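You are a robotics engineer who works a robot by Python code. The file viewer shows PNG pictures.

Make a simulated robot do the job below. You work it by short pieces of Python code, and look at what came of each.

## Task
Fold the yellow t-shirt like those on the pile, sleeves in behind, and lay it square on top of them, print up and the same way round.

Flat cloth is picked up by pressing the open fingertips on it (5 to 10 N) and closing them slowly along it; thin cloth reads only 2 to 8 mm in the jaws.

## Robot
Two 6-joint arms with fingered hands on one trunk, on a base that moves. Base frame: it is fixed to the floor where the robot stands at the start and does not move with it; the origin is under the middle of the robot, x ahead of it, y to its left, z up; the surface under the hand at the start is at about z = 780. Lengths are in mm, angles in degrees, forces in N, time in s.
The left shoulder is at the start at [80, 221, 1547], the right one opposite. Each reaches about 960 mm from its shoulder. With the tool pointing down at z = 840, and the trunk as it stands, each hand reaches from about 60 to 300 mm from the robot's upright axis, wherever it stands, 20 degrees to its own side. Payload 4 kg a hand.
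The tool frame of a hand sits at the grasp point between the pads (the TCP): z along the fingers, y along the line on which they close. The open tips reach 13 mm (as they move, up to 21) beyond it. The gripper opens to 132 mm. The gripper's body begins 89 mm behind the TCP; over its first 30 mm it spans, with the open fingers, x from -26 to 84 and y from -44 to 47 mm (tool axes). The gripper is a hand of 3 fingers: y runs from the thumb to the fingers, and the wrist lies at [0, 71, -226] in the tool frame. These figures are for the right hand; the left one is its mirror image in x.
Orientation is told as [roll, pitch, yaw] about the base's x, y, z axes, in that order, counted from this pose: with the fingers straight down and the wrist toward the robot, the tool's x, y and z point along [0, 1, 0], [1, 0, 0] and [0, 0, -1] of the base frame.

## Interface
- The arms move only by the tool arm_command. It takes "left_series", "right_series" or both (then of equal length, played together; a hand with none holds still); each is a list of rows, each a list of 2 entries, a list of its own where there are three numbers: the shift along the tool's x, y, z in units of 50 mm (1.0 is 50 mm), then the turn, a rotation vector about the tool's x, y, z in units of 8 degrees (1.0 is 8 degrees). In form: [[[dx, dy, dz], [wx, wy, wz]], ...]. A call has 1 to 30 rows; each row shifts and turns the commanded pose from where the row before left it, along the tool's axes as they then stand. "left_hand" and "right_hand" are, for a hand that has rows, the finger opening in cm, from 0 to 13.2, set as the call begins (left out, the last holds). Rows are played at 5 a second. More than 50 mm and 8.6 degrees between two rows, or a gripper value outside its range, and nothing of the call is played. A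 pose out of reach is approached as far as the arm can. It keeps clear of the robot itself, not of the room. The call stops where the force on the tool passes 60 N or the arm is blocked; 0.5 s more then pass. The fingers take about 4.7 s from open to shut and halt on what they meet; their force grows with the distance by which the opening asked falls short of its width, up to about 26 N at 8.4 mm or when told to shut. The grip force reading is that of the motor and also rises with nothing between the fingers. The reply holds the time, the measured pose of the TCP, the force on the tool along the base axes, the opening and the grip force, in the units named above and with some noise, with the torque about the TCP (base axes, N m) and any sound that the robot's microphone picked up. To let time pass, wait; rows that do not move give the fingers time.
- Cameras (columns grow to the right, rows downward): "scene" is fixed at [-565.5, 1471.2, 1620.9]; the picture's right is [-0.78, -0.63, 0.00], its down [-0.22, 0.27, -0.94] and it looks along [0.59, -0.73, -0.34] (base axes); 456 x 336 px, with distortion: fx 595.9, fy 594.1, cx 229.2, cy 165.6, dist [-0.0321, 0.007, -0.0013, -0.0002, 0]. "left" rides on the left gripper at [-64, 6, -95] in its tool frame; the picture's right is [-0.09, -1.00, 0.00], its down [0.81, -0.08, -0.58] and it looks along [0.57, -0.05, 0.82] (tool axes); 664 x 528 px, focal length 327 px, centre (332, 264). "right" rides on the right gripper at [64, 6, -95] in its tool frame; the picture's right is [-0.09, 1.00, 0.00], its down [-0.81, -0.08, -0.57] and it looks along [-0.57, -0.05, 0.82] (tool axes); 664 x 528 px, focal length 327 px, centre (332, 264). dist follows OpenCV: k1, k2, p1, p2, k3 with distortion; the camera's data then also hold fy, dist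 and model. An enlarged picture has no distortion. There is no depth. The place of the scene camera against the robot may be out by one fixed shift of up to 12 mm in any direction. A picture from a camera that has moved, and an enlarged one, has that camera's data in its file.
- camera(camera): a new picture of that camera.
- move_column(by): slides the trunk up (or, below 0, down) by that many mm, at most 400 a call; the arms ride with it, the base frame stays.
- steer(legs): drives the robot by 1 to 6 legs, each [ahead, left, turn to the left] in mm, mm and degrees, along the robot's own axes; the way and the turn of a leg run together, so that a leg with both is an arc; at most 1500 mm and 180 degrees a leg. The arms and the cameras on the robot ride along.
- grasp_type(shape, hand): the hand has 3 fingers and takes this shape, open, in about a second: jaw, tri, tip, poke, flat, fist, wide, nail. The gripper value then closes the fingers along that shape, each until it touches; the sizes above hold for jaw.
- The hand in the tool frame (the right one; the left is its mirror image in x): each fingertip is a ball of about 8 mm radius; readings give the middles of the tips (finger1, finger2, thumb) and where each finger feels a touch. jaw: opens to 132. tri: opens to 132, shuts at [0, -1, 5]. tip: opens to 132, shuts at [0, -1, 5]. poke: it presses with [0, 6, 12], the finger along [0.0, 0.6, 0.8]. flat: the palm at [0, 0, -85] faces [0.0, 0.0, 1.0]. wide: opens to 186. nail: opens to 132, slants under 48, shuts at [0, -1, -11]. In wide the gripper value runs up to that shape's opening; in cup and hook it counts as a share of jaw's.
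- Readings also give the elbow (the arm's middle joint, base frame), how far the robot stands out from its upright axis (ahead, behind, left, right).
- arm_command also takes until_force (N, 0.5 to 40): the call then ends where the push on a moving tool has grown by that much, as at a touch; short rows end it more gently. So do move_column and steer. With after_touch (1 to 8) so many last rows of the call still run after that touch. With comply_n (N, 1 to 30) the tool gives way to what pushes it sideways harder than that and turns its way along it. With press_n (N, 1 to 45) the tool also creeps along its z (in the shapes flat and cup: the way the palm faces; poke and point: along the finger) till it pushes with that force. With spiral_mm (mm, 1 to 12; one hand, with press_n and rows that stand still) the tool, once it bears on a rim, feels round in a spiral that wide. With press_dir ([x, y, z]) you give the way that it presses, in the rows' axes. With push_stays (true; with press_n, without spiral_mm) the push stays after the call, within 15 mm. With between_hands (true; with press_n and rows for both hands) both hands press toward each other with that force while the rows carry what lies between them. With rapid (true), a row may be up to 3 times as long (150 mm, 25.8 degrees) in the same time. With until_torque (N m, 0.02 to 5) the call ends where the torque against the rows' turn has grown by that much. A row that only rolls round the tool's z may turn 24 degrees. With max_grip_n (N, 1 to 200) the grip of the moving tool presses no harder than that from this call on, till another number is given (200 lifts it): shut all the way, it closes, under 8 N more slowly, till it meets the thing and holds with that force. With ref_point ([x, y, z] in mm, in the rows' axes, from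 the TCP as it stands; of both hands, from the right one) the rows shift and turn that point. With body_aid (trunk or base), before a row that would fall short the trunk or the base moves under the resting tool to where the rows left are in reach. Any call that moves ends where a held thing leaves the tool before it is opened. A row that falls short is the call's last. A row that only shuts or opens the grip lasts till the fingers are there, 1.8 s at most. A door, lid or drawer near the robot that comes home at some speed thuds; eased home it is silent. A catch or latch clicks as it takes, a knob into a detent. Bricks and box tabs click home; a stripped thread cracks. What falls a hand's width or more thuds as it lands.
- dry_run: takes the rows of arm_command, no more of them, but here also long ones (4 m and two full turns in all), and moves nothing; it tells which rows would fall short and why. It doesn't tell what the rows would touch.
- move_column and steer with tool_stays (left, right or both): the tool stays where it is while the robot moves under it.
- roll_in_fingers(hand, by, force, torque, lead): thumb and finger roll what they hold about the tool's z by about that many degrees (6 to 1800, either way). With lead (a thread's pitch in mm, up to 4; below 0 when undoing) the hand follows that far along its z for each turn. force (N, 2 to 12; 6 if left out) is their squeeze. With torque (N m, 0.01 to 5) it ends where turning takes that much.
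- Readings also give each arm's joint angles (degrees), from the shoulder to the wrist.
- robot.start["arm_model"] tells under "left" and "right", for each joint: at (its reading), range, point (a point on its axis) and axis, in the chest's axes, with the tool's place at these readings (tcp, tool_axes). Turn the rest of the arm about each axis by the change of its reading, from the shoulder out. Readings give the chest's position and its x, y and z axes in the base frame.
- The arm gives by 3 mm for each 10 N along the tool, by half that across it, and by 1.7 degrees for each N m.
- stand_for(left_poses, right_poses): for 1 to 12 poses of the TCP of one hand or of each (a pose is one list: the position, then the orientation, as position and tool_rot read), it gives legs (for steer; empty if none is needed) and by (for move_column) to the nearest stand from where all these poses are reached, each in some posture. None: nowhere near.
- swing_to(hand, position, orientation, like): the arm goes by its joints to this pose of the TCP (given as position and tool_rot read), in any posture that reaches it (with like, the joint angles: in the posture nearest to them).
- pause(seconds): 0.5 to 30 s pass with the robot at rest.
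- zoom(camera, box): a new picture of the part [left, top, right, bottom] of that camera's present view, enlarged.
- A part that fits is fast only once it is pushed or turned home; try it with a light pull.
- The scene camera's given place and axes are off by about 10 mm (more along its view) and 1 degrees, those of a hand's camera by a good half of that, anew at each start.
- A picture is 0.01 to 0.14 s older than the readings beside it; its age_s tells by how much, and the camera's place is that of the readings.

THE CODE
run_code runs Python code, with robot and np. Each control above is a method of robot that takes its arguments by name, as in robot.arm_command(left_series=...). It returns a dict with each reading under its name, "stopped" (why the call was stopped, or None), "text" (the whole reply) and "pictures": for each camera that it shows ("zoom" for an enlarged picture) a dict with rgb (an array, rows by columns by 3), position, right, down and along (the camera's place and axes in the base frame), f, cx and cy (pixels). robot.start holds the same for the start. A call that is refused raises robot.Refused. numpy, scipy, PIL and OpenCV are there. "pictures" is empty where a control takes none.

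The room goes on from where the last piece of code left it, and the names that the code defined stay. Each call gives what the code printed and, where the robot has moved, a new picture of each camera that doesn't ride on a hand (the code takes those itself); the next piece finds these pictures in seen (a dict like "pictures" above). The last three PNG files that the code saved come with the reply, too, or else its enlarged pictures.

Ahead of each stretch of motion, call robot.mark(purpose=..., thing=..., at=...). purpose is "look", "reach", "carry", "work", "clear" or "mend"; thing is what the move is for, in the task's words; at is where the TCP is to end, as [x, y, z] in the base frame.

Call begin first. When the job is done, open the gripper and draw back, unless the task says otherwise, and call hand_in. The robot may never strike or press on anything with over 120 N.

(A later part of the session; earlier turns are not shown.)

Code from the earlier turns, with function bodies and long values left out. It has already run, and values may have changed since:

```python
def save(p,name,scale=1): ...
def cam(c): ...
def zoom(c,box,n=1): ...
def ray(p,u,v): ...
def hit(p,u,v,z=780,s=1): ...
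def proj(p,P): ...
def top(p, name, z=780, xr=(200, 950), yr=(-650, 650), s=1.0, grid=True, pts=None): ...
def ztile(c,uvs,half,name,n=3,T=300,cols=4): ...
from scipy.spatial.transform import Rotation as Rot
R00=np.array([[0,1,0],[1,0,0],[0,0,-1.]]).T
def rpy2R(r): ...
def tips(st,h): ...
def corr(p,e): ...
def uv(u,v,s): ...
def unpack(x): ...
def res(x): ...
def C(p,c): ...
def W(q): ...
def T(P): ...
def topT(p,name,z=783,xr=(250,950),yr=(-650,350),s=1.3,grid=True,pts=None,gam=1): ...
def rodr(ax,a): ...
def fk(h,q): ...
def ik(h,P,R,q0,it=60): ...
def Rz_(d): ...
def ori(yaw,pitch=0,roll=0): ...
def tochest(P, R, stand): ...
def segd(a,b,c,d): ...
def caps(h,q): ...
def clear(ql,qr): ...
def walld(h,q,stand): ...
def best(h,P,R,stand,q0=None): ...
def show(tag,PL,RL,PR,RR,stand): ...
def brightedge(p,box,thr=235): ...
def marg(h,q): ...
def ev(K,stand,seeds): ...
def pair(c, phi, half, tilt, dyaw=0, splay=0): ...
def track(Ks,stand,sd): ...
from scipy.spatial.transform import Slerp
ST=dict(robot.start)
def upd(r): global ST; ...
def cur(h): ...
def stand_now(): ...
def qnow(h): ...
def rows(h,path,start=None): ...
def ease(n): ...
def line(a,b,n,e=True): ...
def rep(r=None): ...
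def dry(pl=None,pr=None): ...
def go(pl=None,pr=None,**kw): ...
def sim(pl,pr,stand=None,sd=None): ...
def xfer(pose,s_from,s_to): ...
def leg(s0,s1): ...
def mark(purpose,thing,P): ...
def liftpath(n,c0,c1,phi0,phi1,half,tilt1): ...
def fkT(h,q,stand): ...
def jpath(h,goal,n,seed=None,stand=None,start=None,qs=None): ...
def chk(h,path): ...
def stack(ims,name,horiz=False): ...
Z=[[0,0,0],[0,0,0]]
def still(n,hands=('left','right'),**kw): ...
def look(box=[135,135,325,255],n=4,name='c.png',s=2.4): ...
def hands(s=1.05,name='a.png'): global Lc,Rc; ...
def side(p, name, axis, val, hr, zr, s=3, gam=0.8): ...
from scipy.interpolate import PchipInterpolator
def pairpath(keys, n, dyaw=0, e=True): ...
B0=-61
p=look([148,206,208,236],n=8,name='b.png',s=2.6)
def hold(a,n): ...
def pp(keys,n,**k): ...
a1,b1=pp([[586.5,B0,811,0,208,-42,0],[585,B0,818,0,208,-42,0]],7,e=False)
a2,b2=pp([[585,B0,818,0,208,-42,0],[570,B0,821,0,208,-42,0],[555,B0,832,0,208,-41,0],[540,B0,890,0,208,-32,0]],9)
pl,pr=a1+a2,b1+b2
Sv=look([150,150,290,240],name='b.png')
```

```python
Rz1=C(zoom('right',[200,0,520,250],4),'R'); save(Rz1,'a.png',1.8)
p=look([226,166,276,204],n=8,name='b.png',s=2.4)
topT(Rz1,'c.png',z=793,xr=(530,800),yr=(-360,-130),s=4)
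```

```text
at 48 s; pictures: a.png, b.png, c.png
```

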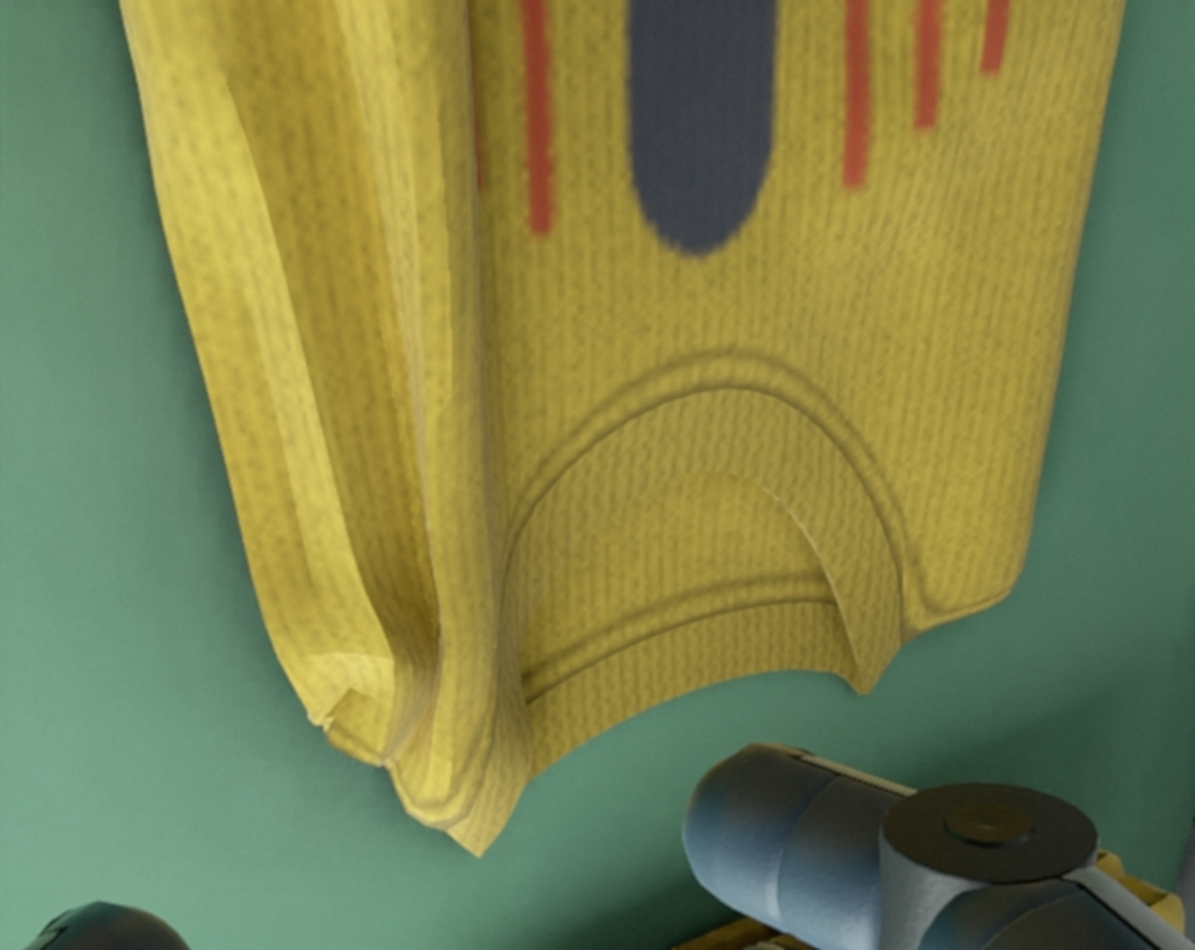

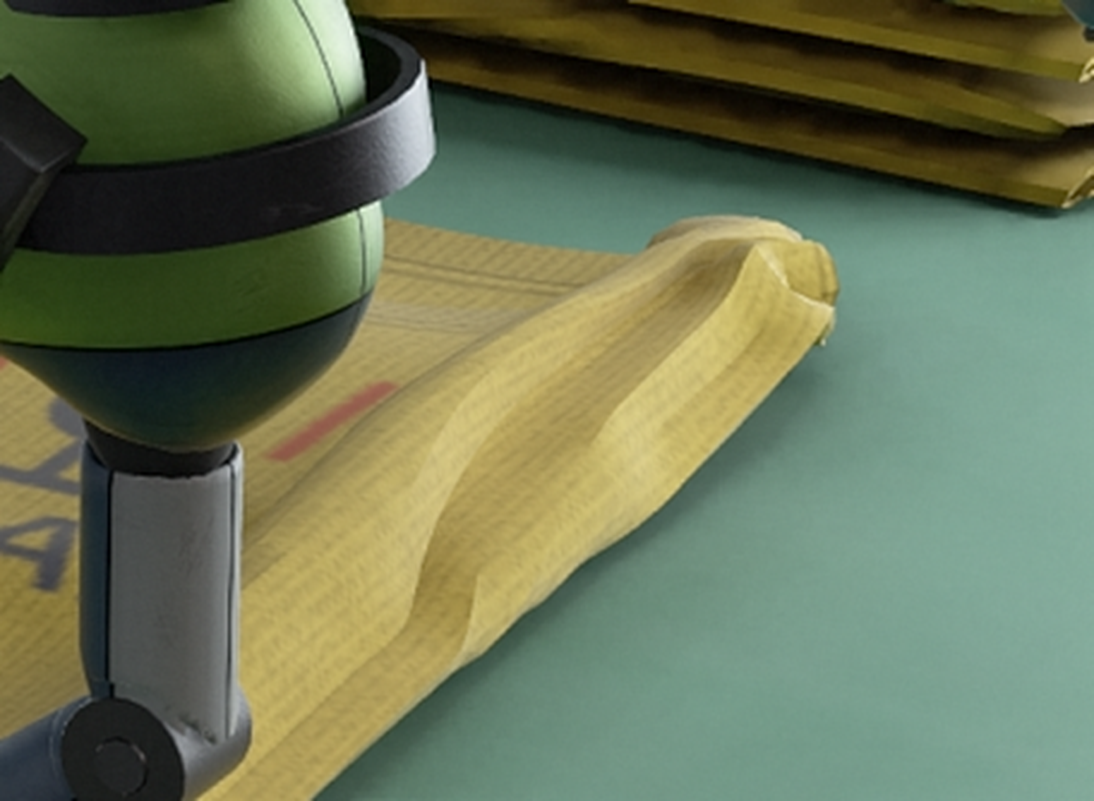

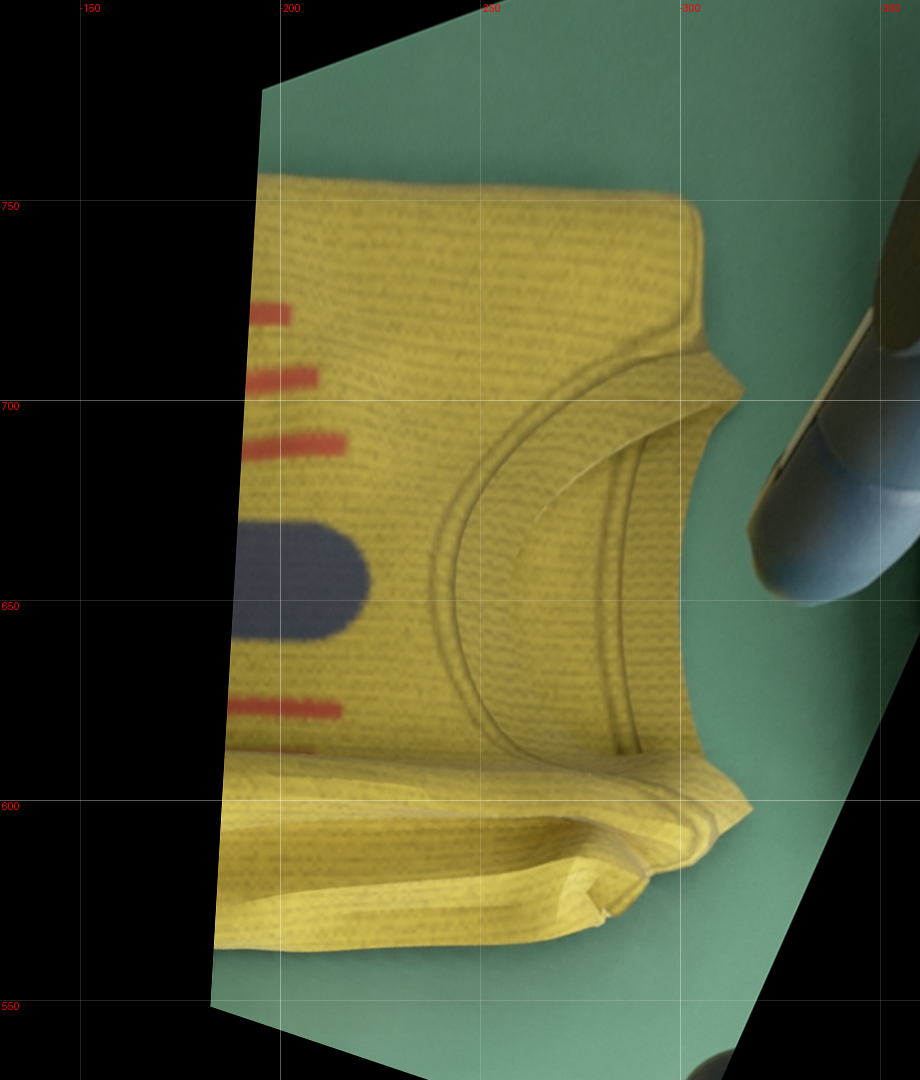

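```python
def pair2(c,phi,half,tilt,splay=0):  # hands yawed 180 relative to the pair's normal
    return pair(c,phi,half,tilt,180,splay)
sdB=([-30,10,80,-30,-90,-50],[-20,30,50,45,-55,95])
def seq2(zc,spl=0):
    return [pair2([657,-66,800],90,77,0,spl),pair2([640,-100,1050],85,77,0,spl),pair2([600,-280,1080],45,77,0,spl),pair2([560,-476,1075],0,77,0,spl),pair2([680,-476,950],0,77,0,spl),pair2([775,-476,862],0,77,10,spl)]
K=seq2(0)[0]; print(K[0],K[2],Rot.from_matrix(K[1]@R00.T).as_euler('xyz',degrees=True).round())
for base in [(150,-150,-8),(190,-150,-8),(190,-150,0),(190,-170,-15),(220,-170,-8),(220,-130,-15)]:
    print(base)
    for z in (1400,1460,1520,1580):
        o=track(seq2(0),base+(z,),sdB); print('  ',z,[int(x[0]) for x in o],'clr',[int(x[3]) for x in o],'wall',int(min(x[4] for x in o)),o[0][1].round(),o[0][2].round())
```

```text
[580. -66. 800.] [734. -66. 800.] [  0.   0. -90.]
(150, -150, -8)
   1400 [0, -164, -95, 6, 12, -11] clr [-25, -17, 11, 11, 13, 23] wall 38 [ -23.   -1.   98.  -37. -115.  -69.] [-32.  37.  42.  40. -66. 102.]
   1460 [-7, -133, -62, 13, 14, -48] clr [-10, -36, 2, 13, 16, 42] wall 38 [ -23.   -1.   87.  -35. -107.  -63.] [-33.  44.  20.  45. -54.  91.]
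   1520 [-46, -92, -26, 17, 17, -54] clr [-6, -49, -4, 13, 19, 57] wall 38 [-23.   2.  73. -34. -98. -57.] [-33.  40.  20.  43. -50.  91.]
   1580 [-90, -49, 1, 20, 21, -114] clr [-19, -47, -8, 12, 24, 69] wall 61 [-23.   7.  56. -33. -87. -50.] [-33.  37.  20.  40. -45.  92.]
(190, -150, -8)
   1400 [-10, -183, -115, 4, 13, 11] clr [-30, -17, 16, 11, 14, 14] wall 38 [ -27.   -6.  103.  -36. -115.  -66.] [-34.  29.  57.  38. -70. 108.]
   1460 [6, -156, -83, 11, 16, -13] clr [-15, -22, 5, 13, 17, 27] wall 38 [ -27.   -6.   92.  -34. -109.  -60.] [-34.  33.  38.  42. -59.  98.]
   1520 [-17, -112, -46, 17, 19, -58] clr [-4, -39, -2, 8, 19, 46] wall 38 [ -27.   -3.   79.  -32. -100.  -54.] [-34.  38.  20.  47. -49.  88.]
   1580 [-63, -65, -8, 24, 23, -88] clr [-3, -43, -7, 6, 24, 64] wall 38 [-27.   1.  63. -32. -90. -48.] [-34.  35.  20.  44. -44.  90.]
(190, -150, 0)
   1400 [-6, -173, -100, 2, 15, -13] clr [-34, -12, 16, 12, 14, 26] wall 38 [ -34.   -2.   98.  -36. -115.  -67.] [-27.  22.  67.  37. -72. 111.]
   1460 [6, -144, -68, 8, 19, -51] clr [-19, -18, 4, 8, 14, 38] wall 38 [ -34.   -1.   87.  -34. -108.  -61.] [-27.  25.  52.  40. -63. 103.]
   1520 [8, -103, -33, 14, 22, -61] clr [-3, -35, -4, 1, 16, 47] wall 38 [-34.   2.  74. -33. -99. -55.] [-27.  35.  23.  49. -50.  87.]
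   1580 [-39, -59, 0, 21, 19, -119] clr [0, -41, -10, -2, 20, 60] wall 38 [-34.   7.  56. -32. -89. -48.] [-27.  33.  20.  48. -44.  86.]
(190, -170, -15)
   1400 [0, -181, -126, 1, 9, 8] clr [-20, -12, 16, 10, 12, 12] wall 38 [ -17.  -13.  109.  -37. -115.  -68.] [-42.  38.  42.  39. -64. 104.]
   1460 [-23, -322, -143, -104, -107, -101] clr [2, -35, -3, 19, 21, 19] wall -8 [ -17.  -12.   98.  -35. -107.  -62.] [-42.  52.   3.  50. -46.  84.]
   1520 [-45, -105, -53, 15, 14, -11] clr [-4, -42, 2, 16, 18, 25] wall 38 [-17.  -9.  85. -33. -99. -56.] [-42.  40.  21.  43. -48.  93.]
   1580 [-92, -57, -13, 18, 17, -62] clr [-17, -40, 0, 16, 21, 47] wall 52 [-17.  -5.  70. -33. -89. -50.] [-42.  37.  20.  40. -43.  95.]
(220, -170, -8)
   1400 [-9, -190, -130, 1, 12, 10] clr [-26, -19, 15, 11, 14, 13] wall 38 [ -27.  -12.  108.  -36. -115.  -66.] [-38.  25.  62.  37. -70. 112.]
   1460 [6, -166, -98, 5, 15, 11] clr [-13, -15, 10, 13, 16, 16] wall 38 [ -27.  -11.   97.  -34. -109.  -60.] [-38.  29.  46.  40. -60. 103.]
   1520 [-21, -228, -156, -136, -130, -115] clr [8, -46, 2, 8, 22, 38] wall 26 [ -27.   -9.   85.  -32. -100.  -54.] [-38.  46.   2.  56. -41.  78.]
   1580 [-51, -68, -19, 19, 21, -69] clr [2, -34, 0, 6, 23, 53] wall 38 [-27.  -4.  69. -32. -91. -48.] [-38.  34.  20.  46. -42.  90.]
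(220, -130, -15)
   1400 [-29, -212, -144, 0, 15, 13] clr [-35, -31, 11, 13, 16, 15] wall 38 [ -27.  -13.  109.  -34. -115.  -60.] [-40.  27.  60.  38. -72. 107.]
   1460 [2, -197, -115, 7, 18, 15] clr [-21, -31, 6, 11, 16, 18] wall 38 [ -27.  -12.   98.  -31. -112.  -54.] [-40.  31.  42.  42. -62.  98.]
   1520 [-28, -243, -172, -143, -143, -139] clr [2, -59, -6, 5, 19, 42] wall 23 [ -27.   -9.   85.  -30. -103.  -48.] [-40.  47.   2.  54. -44.  76.]
   1580 [-56, -93, -37, 21, 25, -70] clr [-2, -44, -10, 3, 22, 61] wall 41 [-27.  -5.  70. -29. -94. -43.] [-40.  35.  20.  45. -45.  87.]
at 48 s; pictures: none, as the robot has not moved
```

```python
H2=72;SP=6
for base in [(190,-150,-8),(190,-150,5),(170,-150,15)]:
  for z in (1460,1520,1585):
    print(base,z,'K5',[int(x[0]) for x in track([pair2([655,-66,800],90,H2,0,SP)],base+(z,),sdB)],end=' | ')
    for (c,phi) in [([680,-66,900],90),([690,-90,980],85),([690,-120,1035],75),([660,-200,1050],55),([600,-330,1060],30)]:
        rs=[]
        for tl in (0,15,30,45):
            o=track([pair2(c,phi,H2,tl,SP)],base+(z,),([-30,10,80,-30,-80,-70],[-20,30,50,45,-55,105]))[0]; rs.append((int(o[0]),tl,int(o[3])))
        print(max(rs),end=' ')
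    print()
```

```text
(190, -150, -8) 1460 K5 [9] | (5, 15, -8) (0, 30, -6) (-25, 45, 17) (-35, 0, 22) (-1, 0, 37) 
(190, -150, -8) 1520 K5 [-29] | (5, 0, 0) (10, 30, 9) (2, 30, 8) (2, 45, 38) (6, 0, 30) 
(190, -150, -8) 1585 K5 [-76] | (-23, 0, 14) (13, 15, 14) (13, 30, 15) (13, 45, 38) (14, 15, 37) 
(190, -150, 5) 1460 K5 [10] | (12, 30, -1) (5, 45, 8) (-17, 45, 21) (-18, 0, 23) (3, 0, 30) 
(190, -150, 5) 1520 K5 [12] | (14, 15, 0) (16, 45, 16) (6, 45, 19) (3, 45, 40) (10, 0, 20) 
(190, -150, 5) 1585 K5 [-38] | (15, 0, 7) (20, 30, 13) (17, 45, 24) (13, 45, 38) (18, 0, 14) 
(170, -150, 15) 1460 K5 [14] | (20, 45, 11) (7, 45, 5) (-3, 45, 21) (1, 0, 19) (8, 0, 24) 
(170, -150, 15) 1520 K5 [23] | (23, 30, 7) (17, 45, 9) (8, 45, 17) (7, 0, 9) (15, 0, 10) 
(170, -150, 15) 1585 K5 [-22] | (22, 15, 18) (22, 30, 4) (19, 45, 19) (16, 30, 27) (23, 0, 2)
at 48 s; pictures: none, as the robot has not moved
```

```python
S3=(180,-150,8,1500); s0=stand_now()
K5=pair2([655.5,-66,800],90,H2,0,SP)
gl=xfer(([578,0,865],K5[1]),S3,s0); gr=xfer(([648,-218,855],ori(-90)),S3,s0); print(gl[0],gr[0])
pl=jpath('left',gl,16,seed=[-30,0,80,-33,-95,-55]); pr=jpath('right',gr,16,seed=[-10,20,60,40,-70,105])
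chk('left',pl);chk('right',pr); o=sim(pl,pr); dry(pl,pr)
print([p[0].round().tolist() for p in pl[::3]]);print([p[0].round().tolist() for p in pr[::3]])
# sweep and pinch from that stand
sw=[([a,-218,809],ori(-90)) for a in (648,600,535)]
sim([([578,0,865],K5[1])]*3,sw,S3,(o[-1][1],o[-1][2]));
# emulate the close two-hand pinch pose for the robot's own self-collision check
for sp in (0,3,6):
    K=pair2([655.5,-66,800],90,H2,0,sp)
    a=xfer((K[0],K[1]),S3,s0); b=xfer((K[2],K[3]),S3,s0)
    dry(pl+line(gl,a,5),pr+line(gr,b,5))
```

```text
[436.59381175  48.69372589 949.9       ] [ 478.55243181 -176.3917561   939.9       ]
left max step 13.4 8.1 min z 892
right max step 13.3 8.3 min z 892
marg [25, 25, 24, 23, 22, 21, 20, 19, 18, 17, 16, 15, 14, 14, 13, 12] 
clr [236, 229, 222, 217, 207, 193, 180, 166, 154, 142, 132, 119, 108, 99, 92, 87] 
wall [320, 319, 318, 318, 318, 321, 324, 325, 321, 318, 317, 316, 317, 318, 319, 320] [ -33.   -3.   94.  -39. -102.  -67.] [ -3.  -2.  91.  40. -82.  98.]
every row is in reach
left fingertips at the last pose, as now bent (base frame): [[413.0, 87.0, 944.0], [437.0, 88.0, 947.0], [422.0, 155.0, 947.0]]
right fingertips at the last pose, as now bent (base frame): [[516.0, -127.0, 935.0], [492.0, -127.0, 935.0], [501.0, -60.0, 936.0]]
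[[539.0, 141.0, 892.0], [530.0, 113.0, 900.0], [509.0, 82.0, 911.0], [481.0, 59.0, 924.0], [454.0, 50.0, 938.0], [437.0, 49.0, 950.0]]
[[541.0, -268.0, 892.0], [544.0, -264.0, 901.0], [537.0, -253.0, 910.0], [518.0, -232.0, 918.0], [495.0, -202.0, 929.0], [479.0, -176.0, 940.0]]
marg [12, 12, 12] 
clr [104, 85, 79] 
wall [151, 199, 264] [ -33.   -3.   94.  -39. -102.  -67.] [ -8. -18.  97.  41. -72.  96.]
left hand would fall short: row 21 (row 21: the arm would meet the other arm; short by 9.0 mm and 1.0 degrees; another posture of the arm reaches the last pose; with body_aid the robot looks for a place from which the rows are in reach)
right hand would fall short: row 21 (row 21: the arm would meet the other arm; short by 8.0 mm and 0.0 degrees; another posture of the arm reaches the last pose; with body_aid the robot looks for a place from which the rows are in reach)
left fingertips at the last pose, as now bent (base frame): [[421.0, 22.0, 881.0], [445.0, 23.0, 881.0], [430.0, 89.0, 882.0]]
right fingertips at the last pose, as now bent (base frame): [[589.0, 29.0, 879.0], [565.0, 28.0, 879.0], [574.0, 95.0, 880.0]]
every row is in reach
left fingertips at the last pose, as now bent (base frame): [[421.0, 22.0, 880.0], [445.0, 23.0, 881.0], [430.0, 89.0, 882.0]]
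right fingertips at the last pose, as now bent (base frame): [[589.0, 29.0, 879.0], [565.0, 28.0, 880.0], [574.0, 95.0, 881.0]]
every row is in reach
left fingertips at the last pose, as now bent (base frame): [[421.0, 22.0, 879.0], [445.0, 23.0, 882.0], [430.0, 89.0, 882.0]]
right fingertips at the last pose, as now bent (base frame): [[588.0, 29.0, 878.0], [564.0, 28.0, 881.0], [574.0, 95.0, 881.0]]
at 48 s; pictures: scene
```

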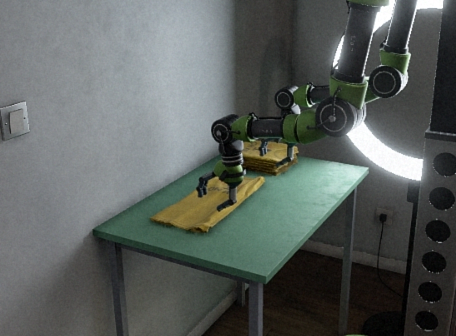

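```python
SP=4
K5=pair2([655.5,-66,800],90,H2,0,SP)
gl=xfer(([578,0,865],K5[1]),S3,s0)
pl=jpath('left',gl,17,seed=[-30,0,80,-33,-95,-55]); pr=jpath('right',gr,17,seed=[-10,20,60,40,-70,105])
mark('reach','yellow t-shirt',[648,-218,809])
go(pl,pr,left_hand=4.6,right_hand=8.5)
r=upd(robot.steer(legs=[leg(stand_now(),S3)])); rep(r)
La=C(cam('left'),'L');Ra=C(cam('right'),'R')
r=upd(robot.move_column(by=-85)); rep(r)
hands(); 
stack([topT(p,None,z=792,xr=(500,800),yr=(-360,220),s=1.8) for p in (La,Ra)],'b.png')
```

```text
stopped: None
left [437.6  48.5 950.3] [  3.7  -0.  -97. ] F [ 0.7 -0.8 -1.6] w 45.8 g 0.1 q [ -32.   -2.   93.  -39. -103.  -69.]
right [ 479.7 -177.4  940.1] [ -0.1   0.  -97.3] F [ 0.   0.1 -0.1] w 85.9 g 0.1 q [ -3.  -2.  91.  40. -82.  98.]
stand [ 2.2900e+01 -4.9900e+01  8.0000e-01  1.5849e+03] t 52.0
wall s 1
stopped: None
left [576.8  -1.7 950.8] [  3.8   0.  -89.7] F [ 0.6 -0.3 -1.2] w 45.8 g 0.1 q [ -32.   -2.   93.  -39. -103.  -69.]
right [ 647.2 -220.   940.7] [ -0.1   0.  -89.9] F [-0.5  0.4 -0.1] w 85.9 g 0.1 q [ -3.  -2.  91.  40. -83.  98.]
stand [ 177.2 -153.3    8.  1584.9] t 54.4
stopped: None
left [577.6  -1.9 866.5] [  3.8   0.  -89.7] F [ 0.4 -0.4 -0.9] w 45.8 g 0.0 q [ -32.   -2.   93.  -39. -103.  -69.]
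right [ 648.4 -220.   856.1] [ -0.1   0.  -89.9] F [-0.6  0.7  0.2] w 85.9 g 0.1 q [ -3.  -2.  91.  40. -83.  98.]
stand [ 177.2 -153.3    8.  1499.9] t 55.9
at 56 s; pictures: scene, a.png, b.png
```

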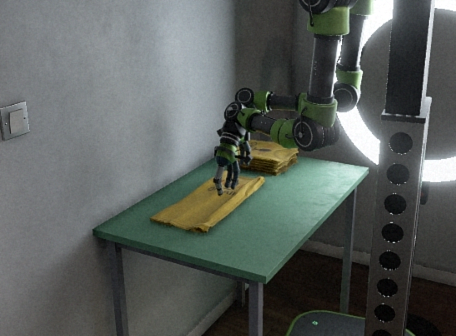

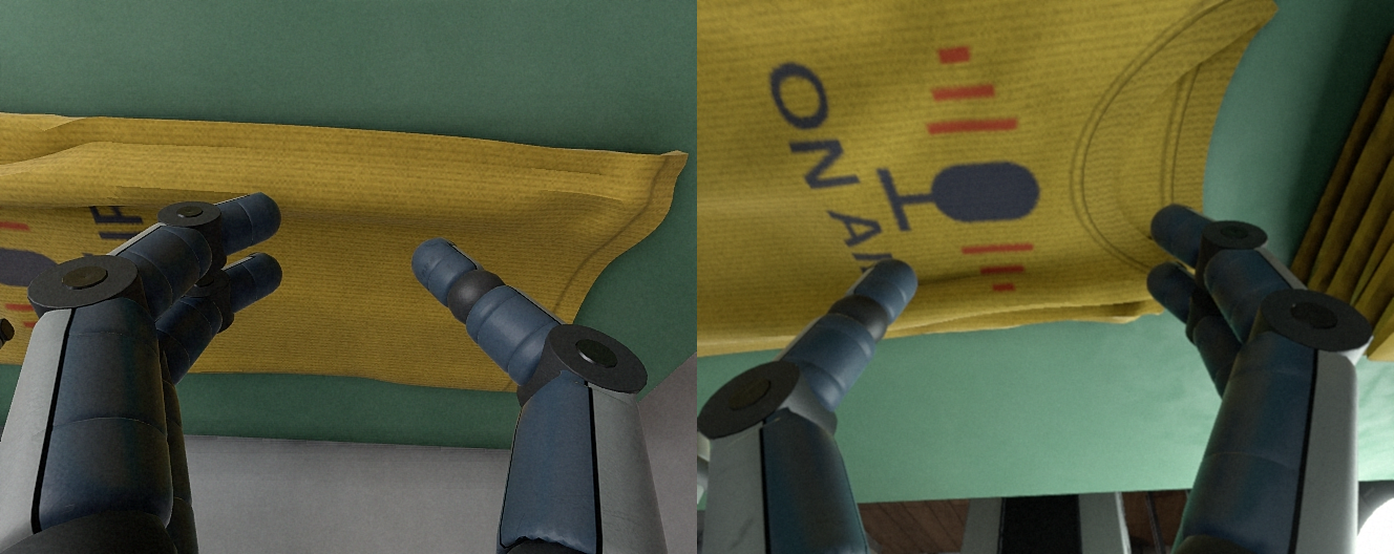

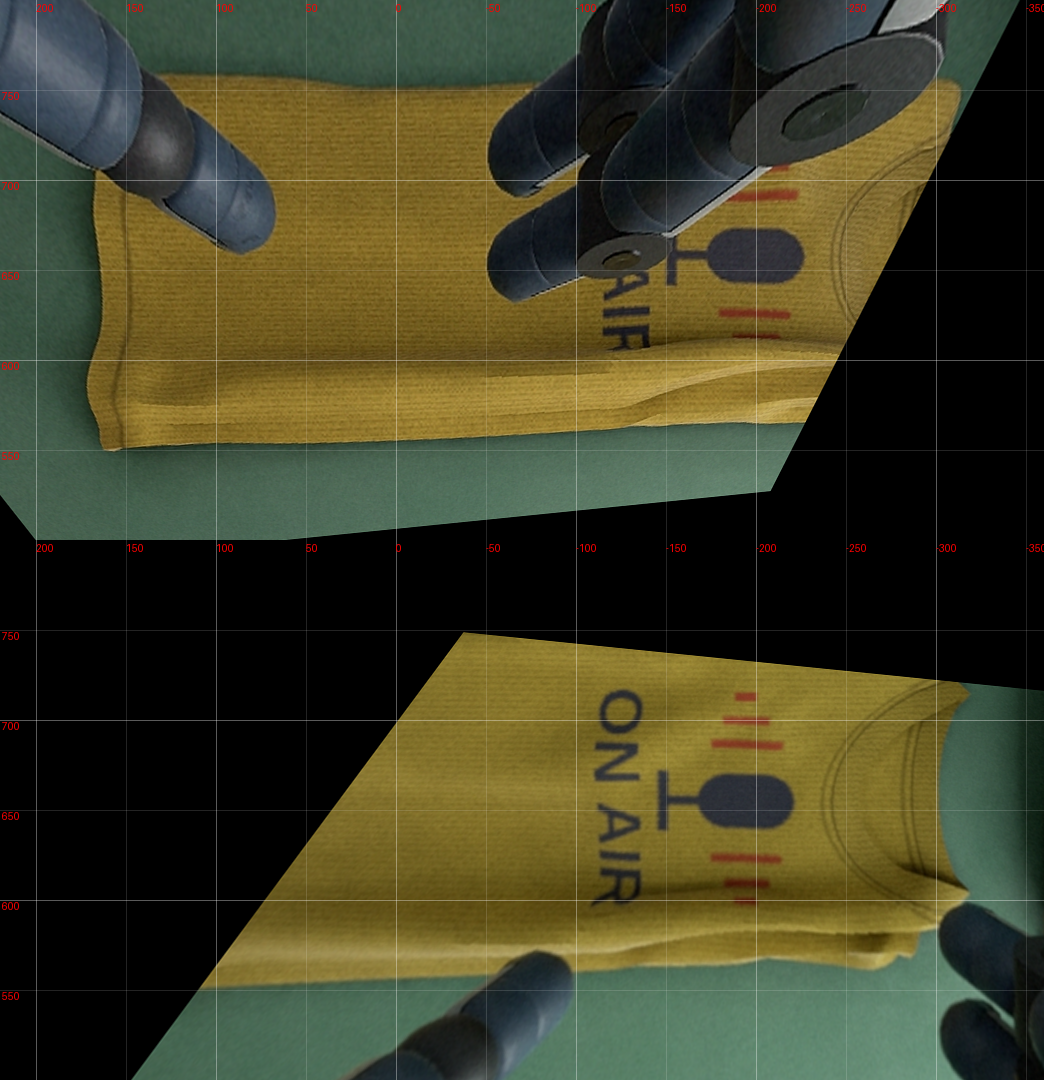

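```python
def path1(h,keys,n,Rs=None):
    k=np.array(keys,float); d=np.r_[0,np.cumsum(np.linalg.norm(np.diff(k,axis=0),axis=1))]; d/=d[-1]
    f=PchipInterpolator(d,k); ts=ease(n); R0_=cur(h)[1]; R1_=R0_ if Rs is None else Rs
    sl=Slerp([0,1],Rot.from_matrix([R0_,R1_])); return [(f(t),sl(min(1,t)).as_matrix()) for t in ts]
mark('work','yellow t-shirt',[540,-220,809])
pr=path1('right',[cur('right')[0],[646,-220,820],[636,-220,809.5],[620,-220,809],[590,-220,809]],11,ori(-90))
go(None,pr)
hands(); Sv=look([190,150,290,222],name='b.png'); topT(Sv,'c.png',z=793,xr=(480,850),yr=(-400,100),s=2)
```

```text
stopped: None
left [577.1  -1.9 865.8] [  3.8   0.  -89.7] F [ 0.5 -0.4 -0.8] w 45.8 g 0.2 q [ -32.   -2.   93.  -39. -103.  -69.]
right [ 590.2 -220.1  808.3] [ -0.1   0.  -89.9] F [ 0.1 -0.3 -0.1] w 85.9 g 0.1 q [ -5.  -9.  90.  40. -75.  94.]
stand [ 177.2 -153.3    8.  1500. ] t 58.6
wall s 7
at 59 s; pictures: scene, a.png, b.png, c.png
```

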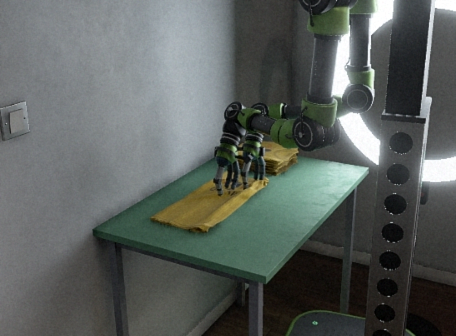

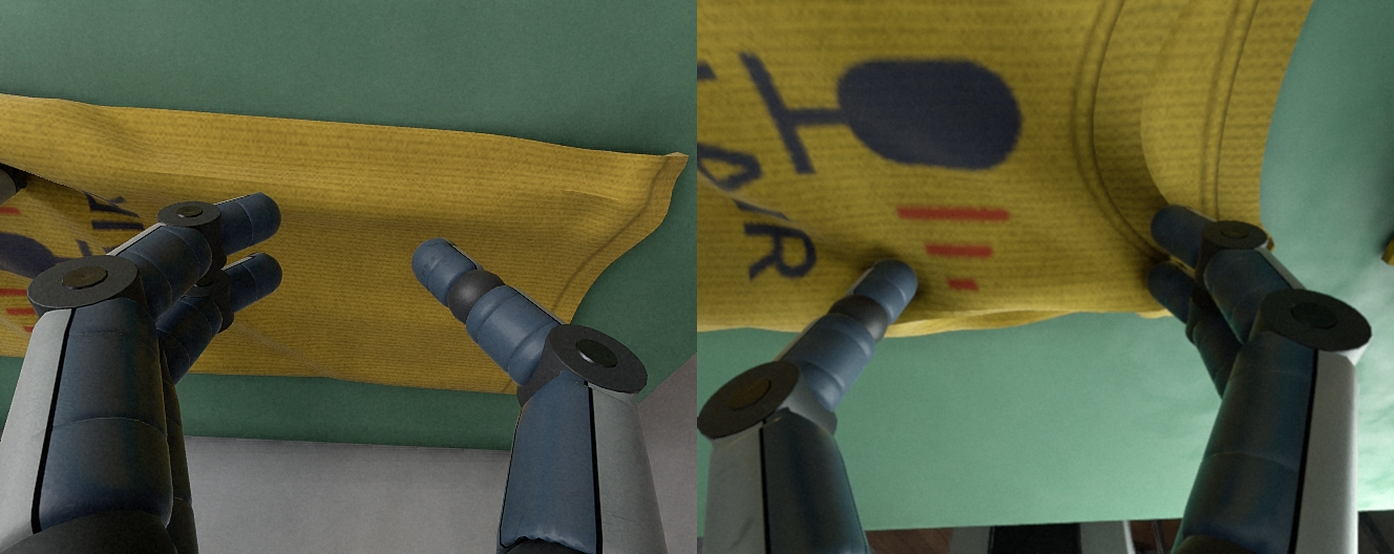

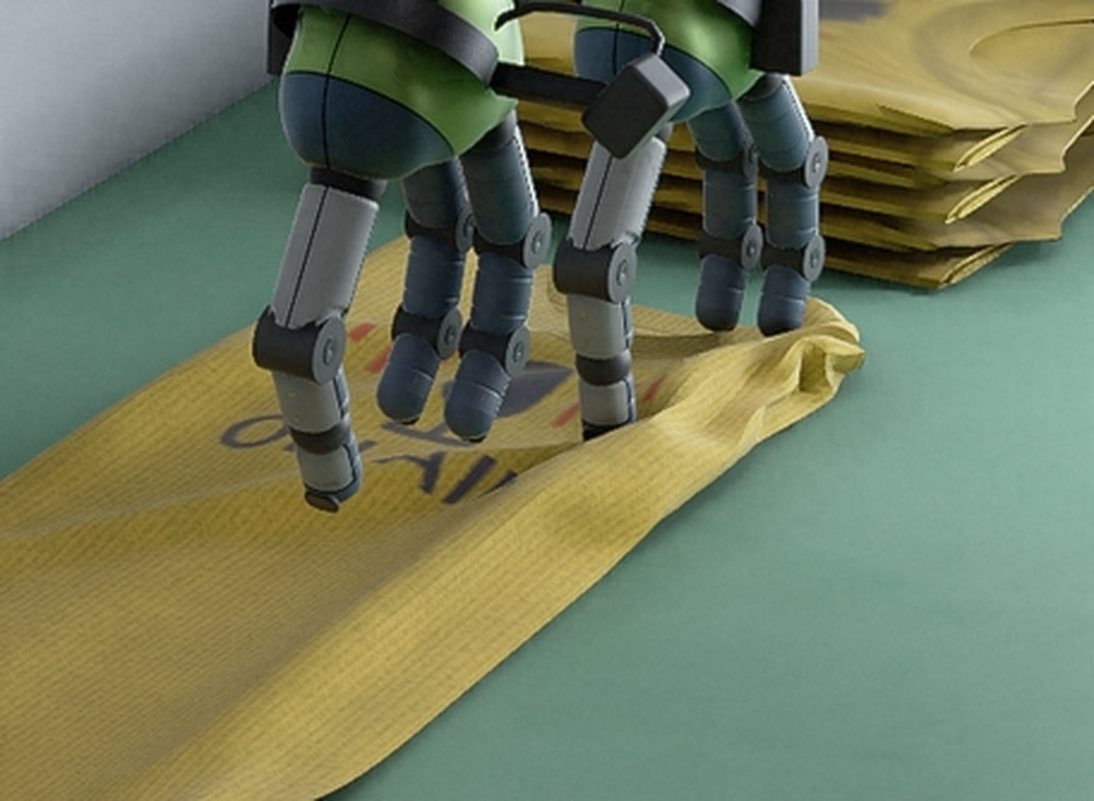

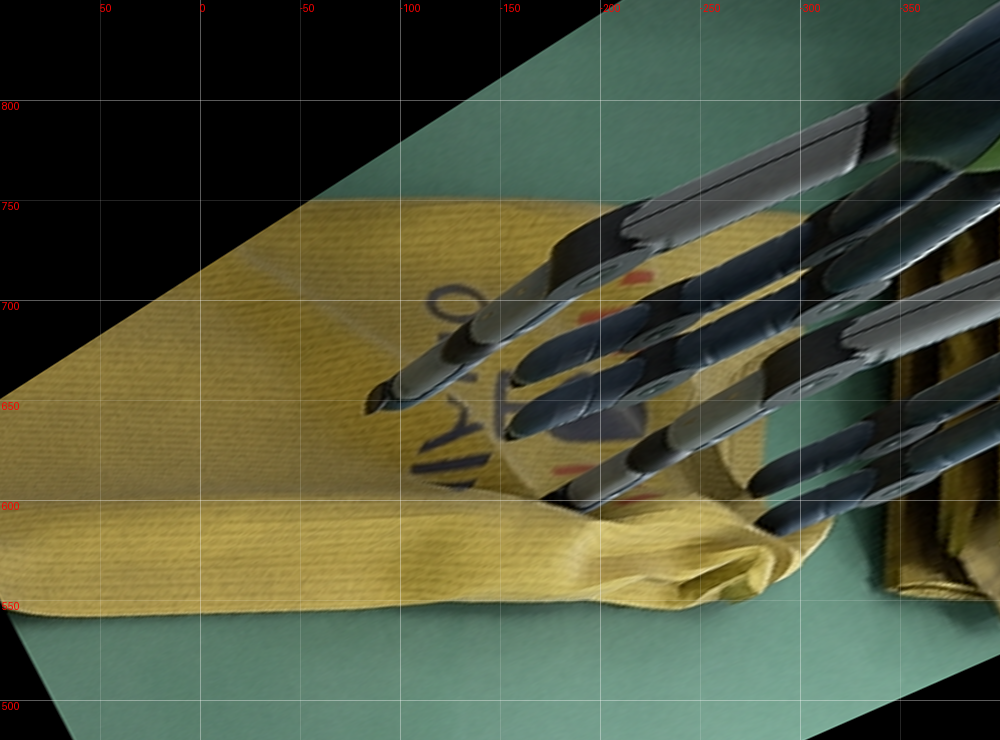

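```python
mark('reach','yellow t-shirt',[722,-66,800])
pr=path1('right',[cur('right')[0],[596,-220,830],[630,-212,865],[690,-190,890]],9,ori(-90,0,-2))
sim([cur('left')]*len(pr),pr)
go(None,pr,right_hand=4.6)
hands(); Sv=look([180,160,280,232],name='b.png'); 
stack([topT(p,None,z=792,xr=(500,800),yr=(-360,220),s=1.8) for p in (Sv,Rc)],'c.png')
```

```text
marg [11, 11, 11, 11, 11, 11, 11, 11, 11] 
clr [81, 77, 71, 66, 65, 66, 70, 75, 79] 
wall [206, 201, 191, 176, 160, 144, 128, 115, 105] [ -32.   -2.   93.  -38. -103.  -69.] [ -6.   6.  87.  39. -86. 104.]
stopped: None
left [577.3  -1.8 865.7] [  3.7   0.  -89.7] F [ 0.7 -0.5 -0.9] w 45.8 g 0.0 q [ -32.   -2.   93.  -39. -103.  -69.]
right [ 689.4 -189.9  890. ] [ -1.9   0.1 -89.9] F [-0.6  0.   0.3] w 45.6 g 0.0 q [ -6.   6.  88.  39. -86. 104.]
stand [ 177.2 -153.3    8.  1500. ] t 61.1
wall s 5
at 61 s; pictures: scene, a.png, b.png, c.png
```

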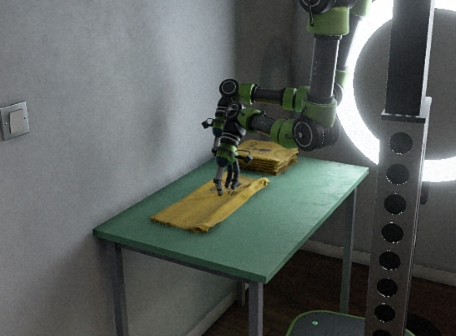

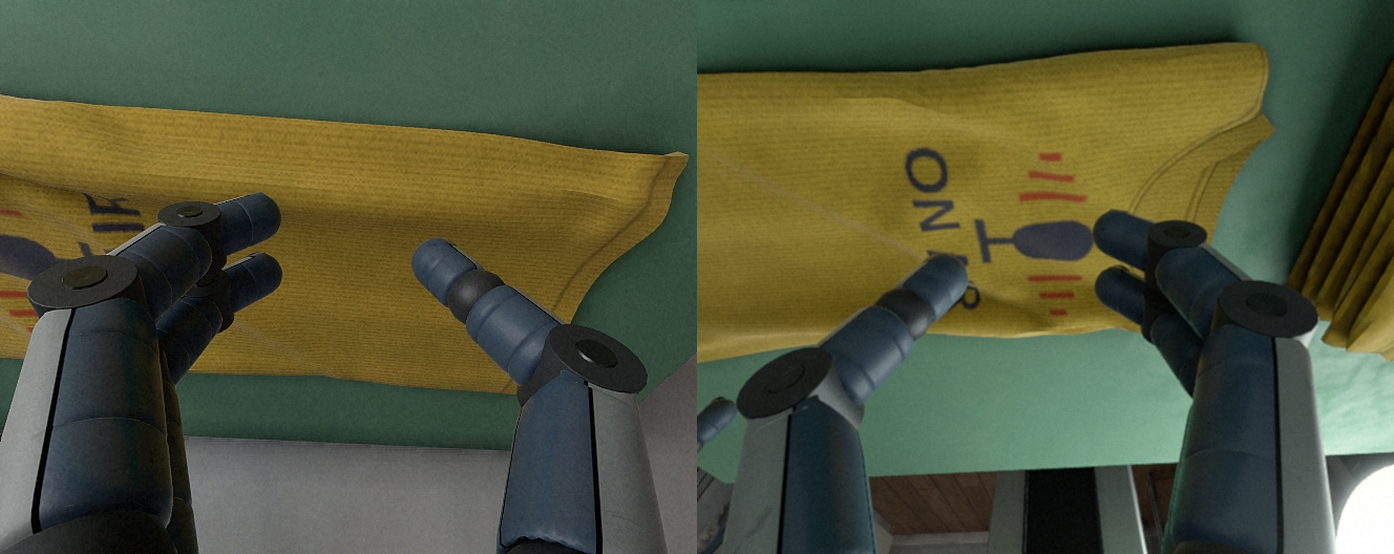

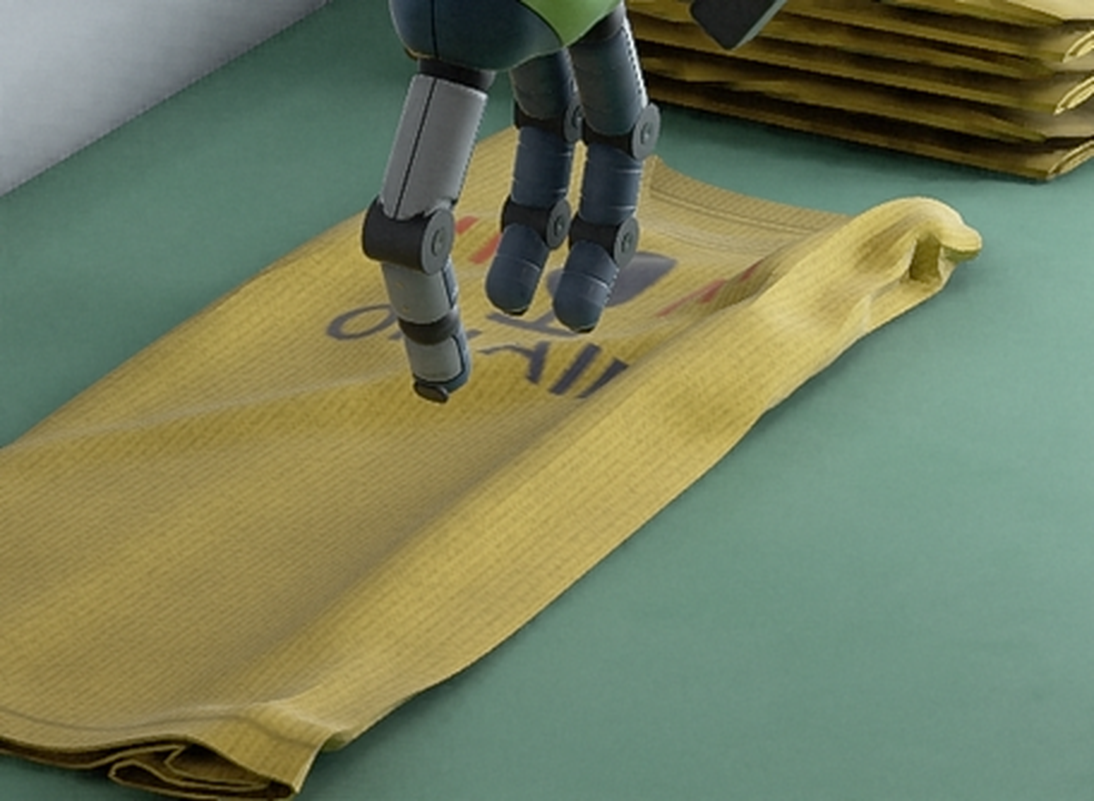

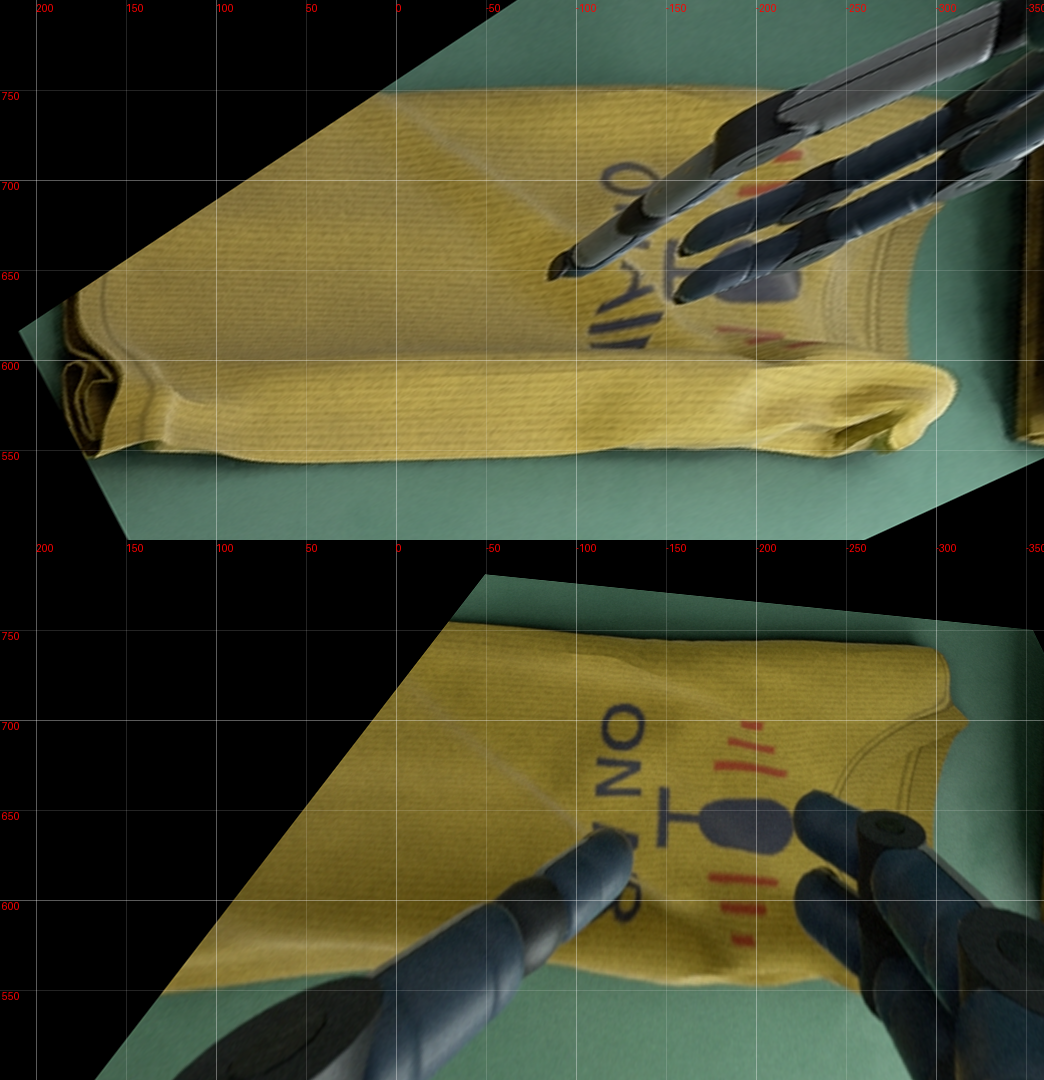

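```python
H2=75
K=pair2([649.5,-66,806],90,H2,1.5,SP)
pl=path1('left',[cur('left')[0],[575,-40,850],[574.5,-64,825],K[0]],9,K[1])
pr=path1('right',[cur('right')[0],[712,-110,865],[724,-70,828],K[2]],9,K[3])
sim(pl,pr); dry(pl,pr)
go(pl,pr,left_hand=5.4,right_hand=5.4)
mark('work','yellow t-shirt',[724.5,-66,798])
r=still(7,press_n=8)
print(ST['left_ft_torque'],ST['right_ft_torque'],ST['left_fingertips'],ST['right_fingertips'])
hands(); Sv=look([170,160,270,232],name='b.png')
```

```text
marg [11, 11, 11, 11, 11, 12, 13, 15, 16] 
clr [73, 68, 51, 33, 18, 6, 1, 0, 1] 
wall [102, 97, 91, 85, 79, 72, 68, 67, 67] [-40.   3.  77. -34. -99. -56.] [-19.  25.  46.  41. -62. 101.]
every row is in reach
left fingertips at the last pose, as now bent (base frame): [[571.0, -2.0, 801.0], [595.0, 2.0, 802.0], [573.0, 63.0, 801.0]]
right fingertips at the last pose, as now bent (base frame): [[743.0, 27.0, 801.0], [719.0, 23.0, 802.0], [720.0, 87.0, 801.0]]
stopped: None
left [575.  -65.9 806.4] [  4.1  -1.4 -89.8] F [ 0.6 -0.4 -0.9] w 53.4 g 0.2 q [-40.   3.  77. -34. -99. -56.]
right [725.  -66.4 805.6] [ -4.3  -1.5 -89.9] F [-0.1  0.2  0.6] w 53.2 g 0.0 q [-19.  25.  46.  41. -62. 102.]
stand [ 177.2 -153.3    8.  1500. ] t 63.3
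wall s 3
stopped: None
left [575.5 -66.2 797.2] [  4.2  -1.1 -89.7] F [-1.6 -0.4  9. ] w 54.0 g 0.0 q [-40.   4.  74. -34. -98. -55.]
right [724.2 -66.2 797.9] [ -4.1  -1.3 -89.8] F [-0.4 -0.6  7.7] w 53.6 g 0.1 q [-19.  26.  43.  42. -60. 100.]
stand [ 177.2 -153.3    8.  1500.1] t 65.1
[0.23, 0.11, 0.02] [0.06, -0.07, 0.05] [[-11.6, 34.5, 4.8], [12.8, 34.1, 5.3], [-0.5, -34.7, 3.7]] [[11.7, 34.9, 4.8], [-11.3, 35.4, 5.3], [-0.3, -36.0, 4.1]]
at 65 s; pictures: scene, a.png, b.png
```

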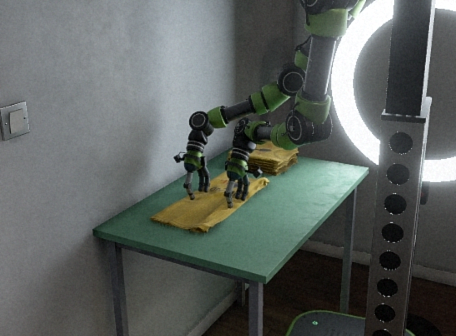

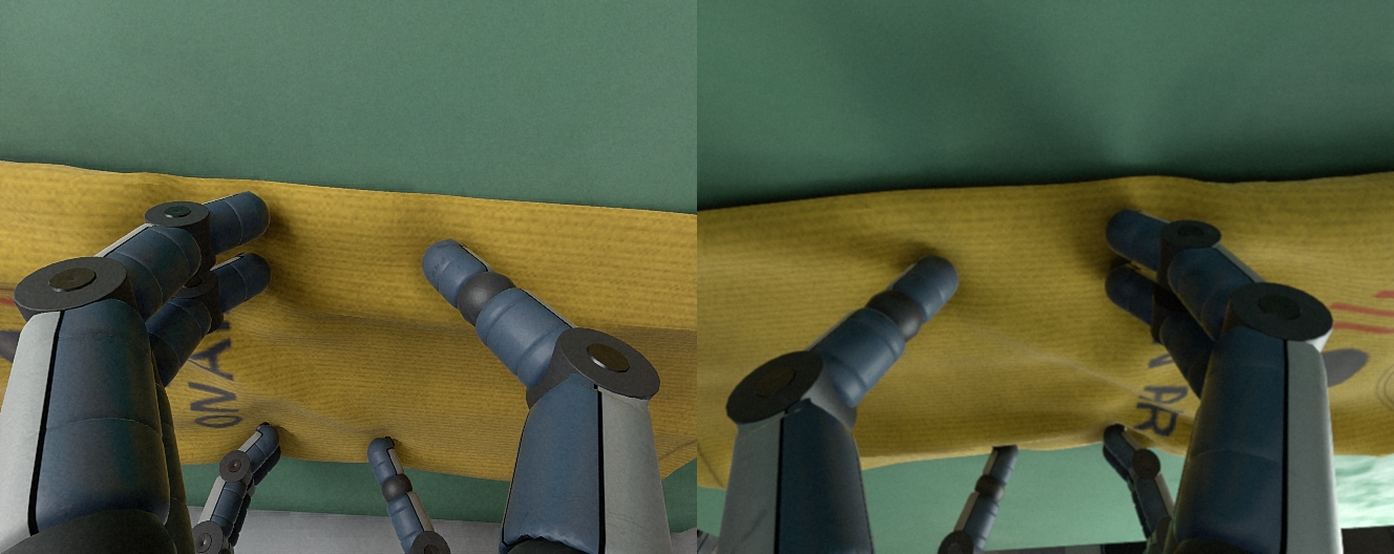

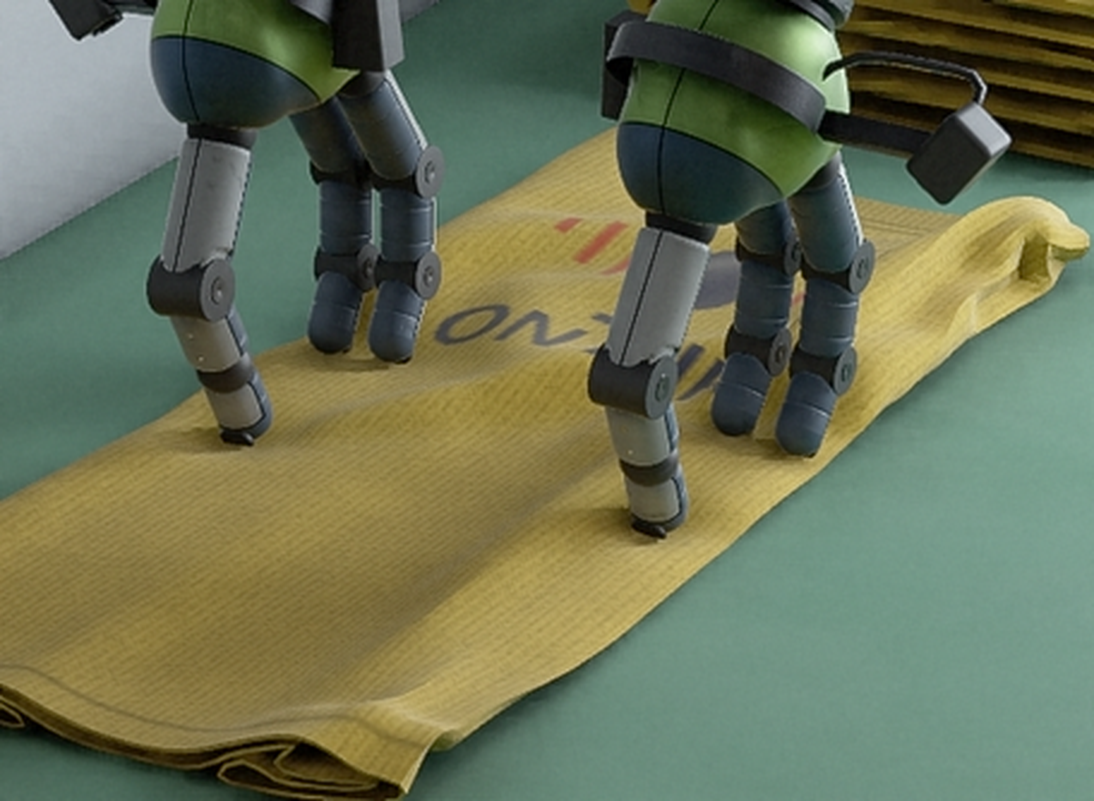

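```python
r=upd(robot.arm_command(left_series=[[[0,0,0],[0.6/8,0,0]],Z],right_series=[Z,Z],press_n=8)); print(ST['left_ft_torque'],ST['right_ft_torque'])
r=still(5,press_n=8,left_hand=0,right_hand=0)
print(ST['left_fingertips'],ST['right_fingertips'])
hands(); Sv=look([170,160,270,232],name='b.png')
```

```text
[0.19, 0.06, 0.01] [0.07, -0.05, 0.03]
stopped: None
left [576.1 -67.2 796.6] [  4.3  -0.9 -90. ] F [ 0.5 -1.1  7.5] w 5.9 g 25.7 q [-40.   4.  74. -35. -97. -55.]
right [725.  -66.2 797.9] [ -4.1  -1.3 -89.9] F [-0.6  0.2  8. ] w 2.6 g 26.2 q [-19.  26.  43.  42. -60. 100.]
stand [ 177.2 -153.3    8.  1500.1] t 70.3
[[-12.0, 3.7, 4.6], [11.5, 6.5, 4.5], [0.2, -12.4, 3.3]] [[11.9, 6.4, 4.1], [-11.3, 3.4, 5.7], [-0.5, -14.2, 3.7]]
at 70 s; pictures: scene, a.png, b.png
```

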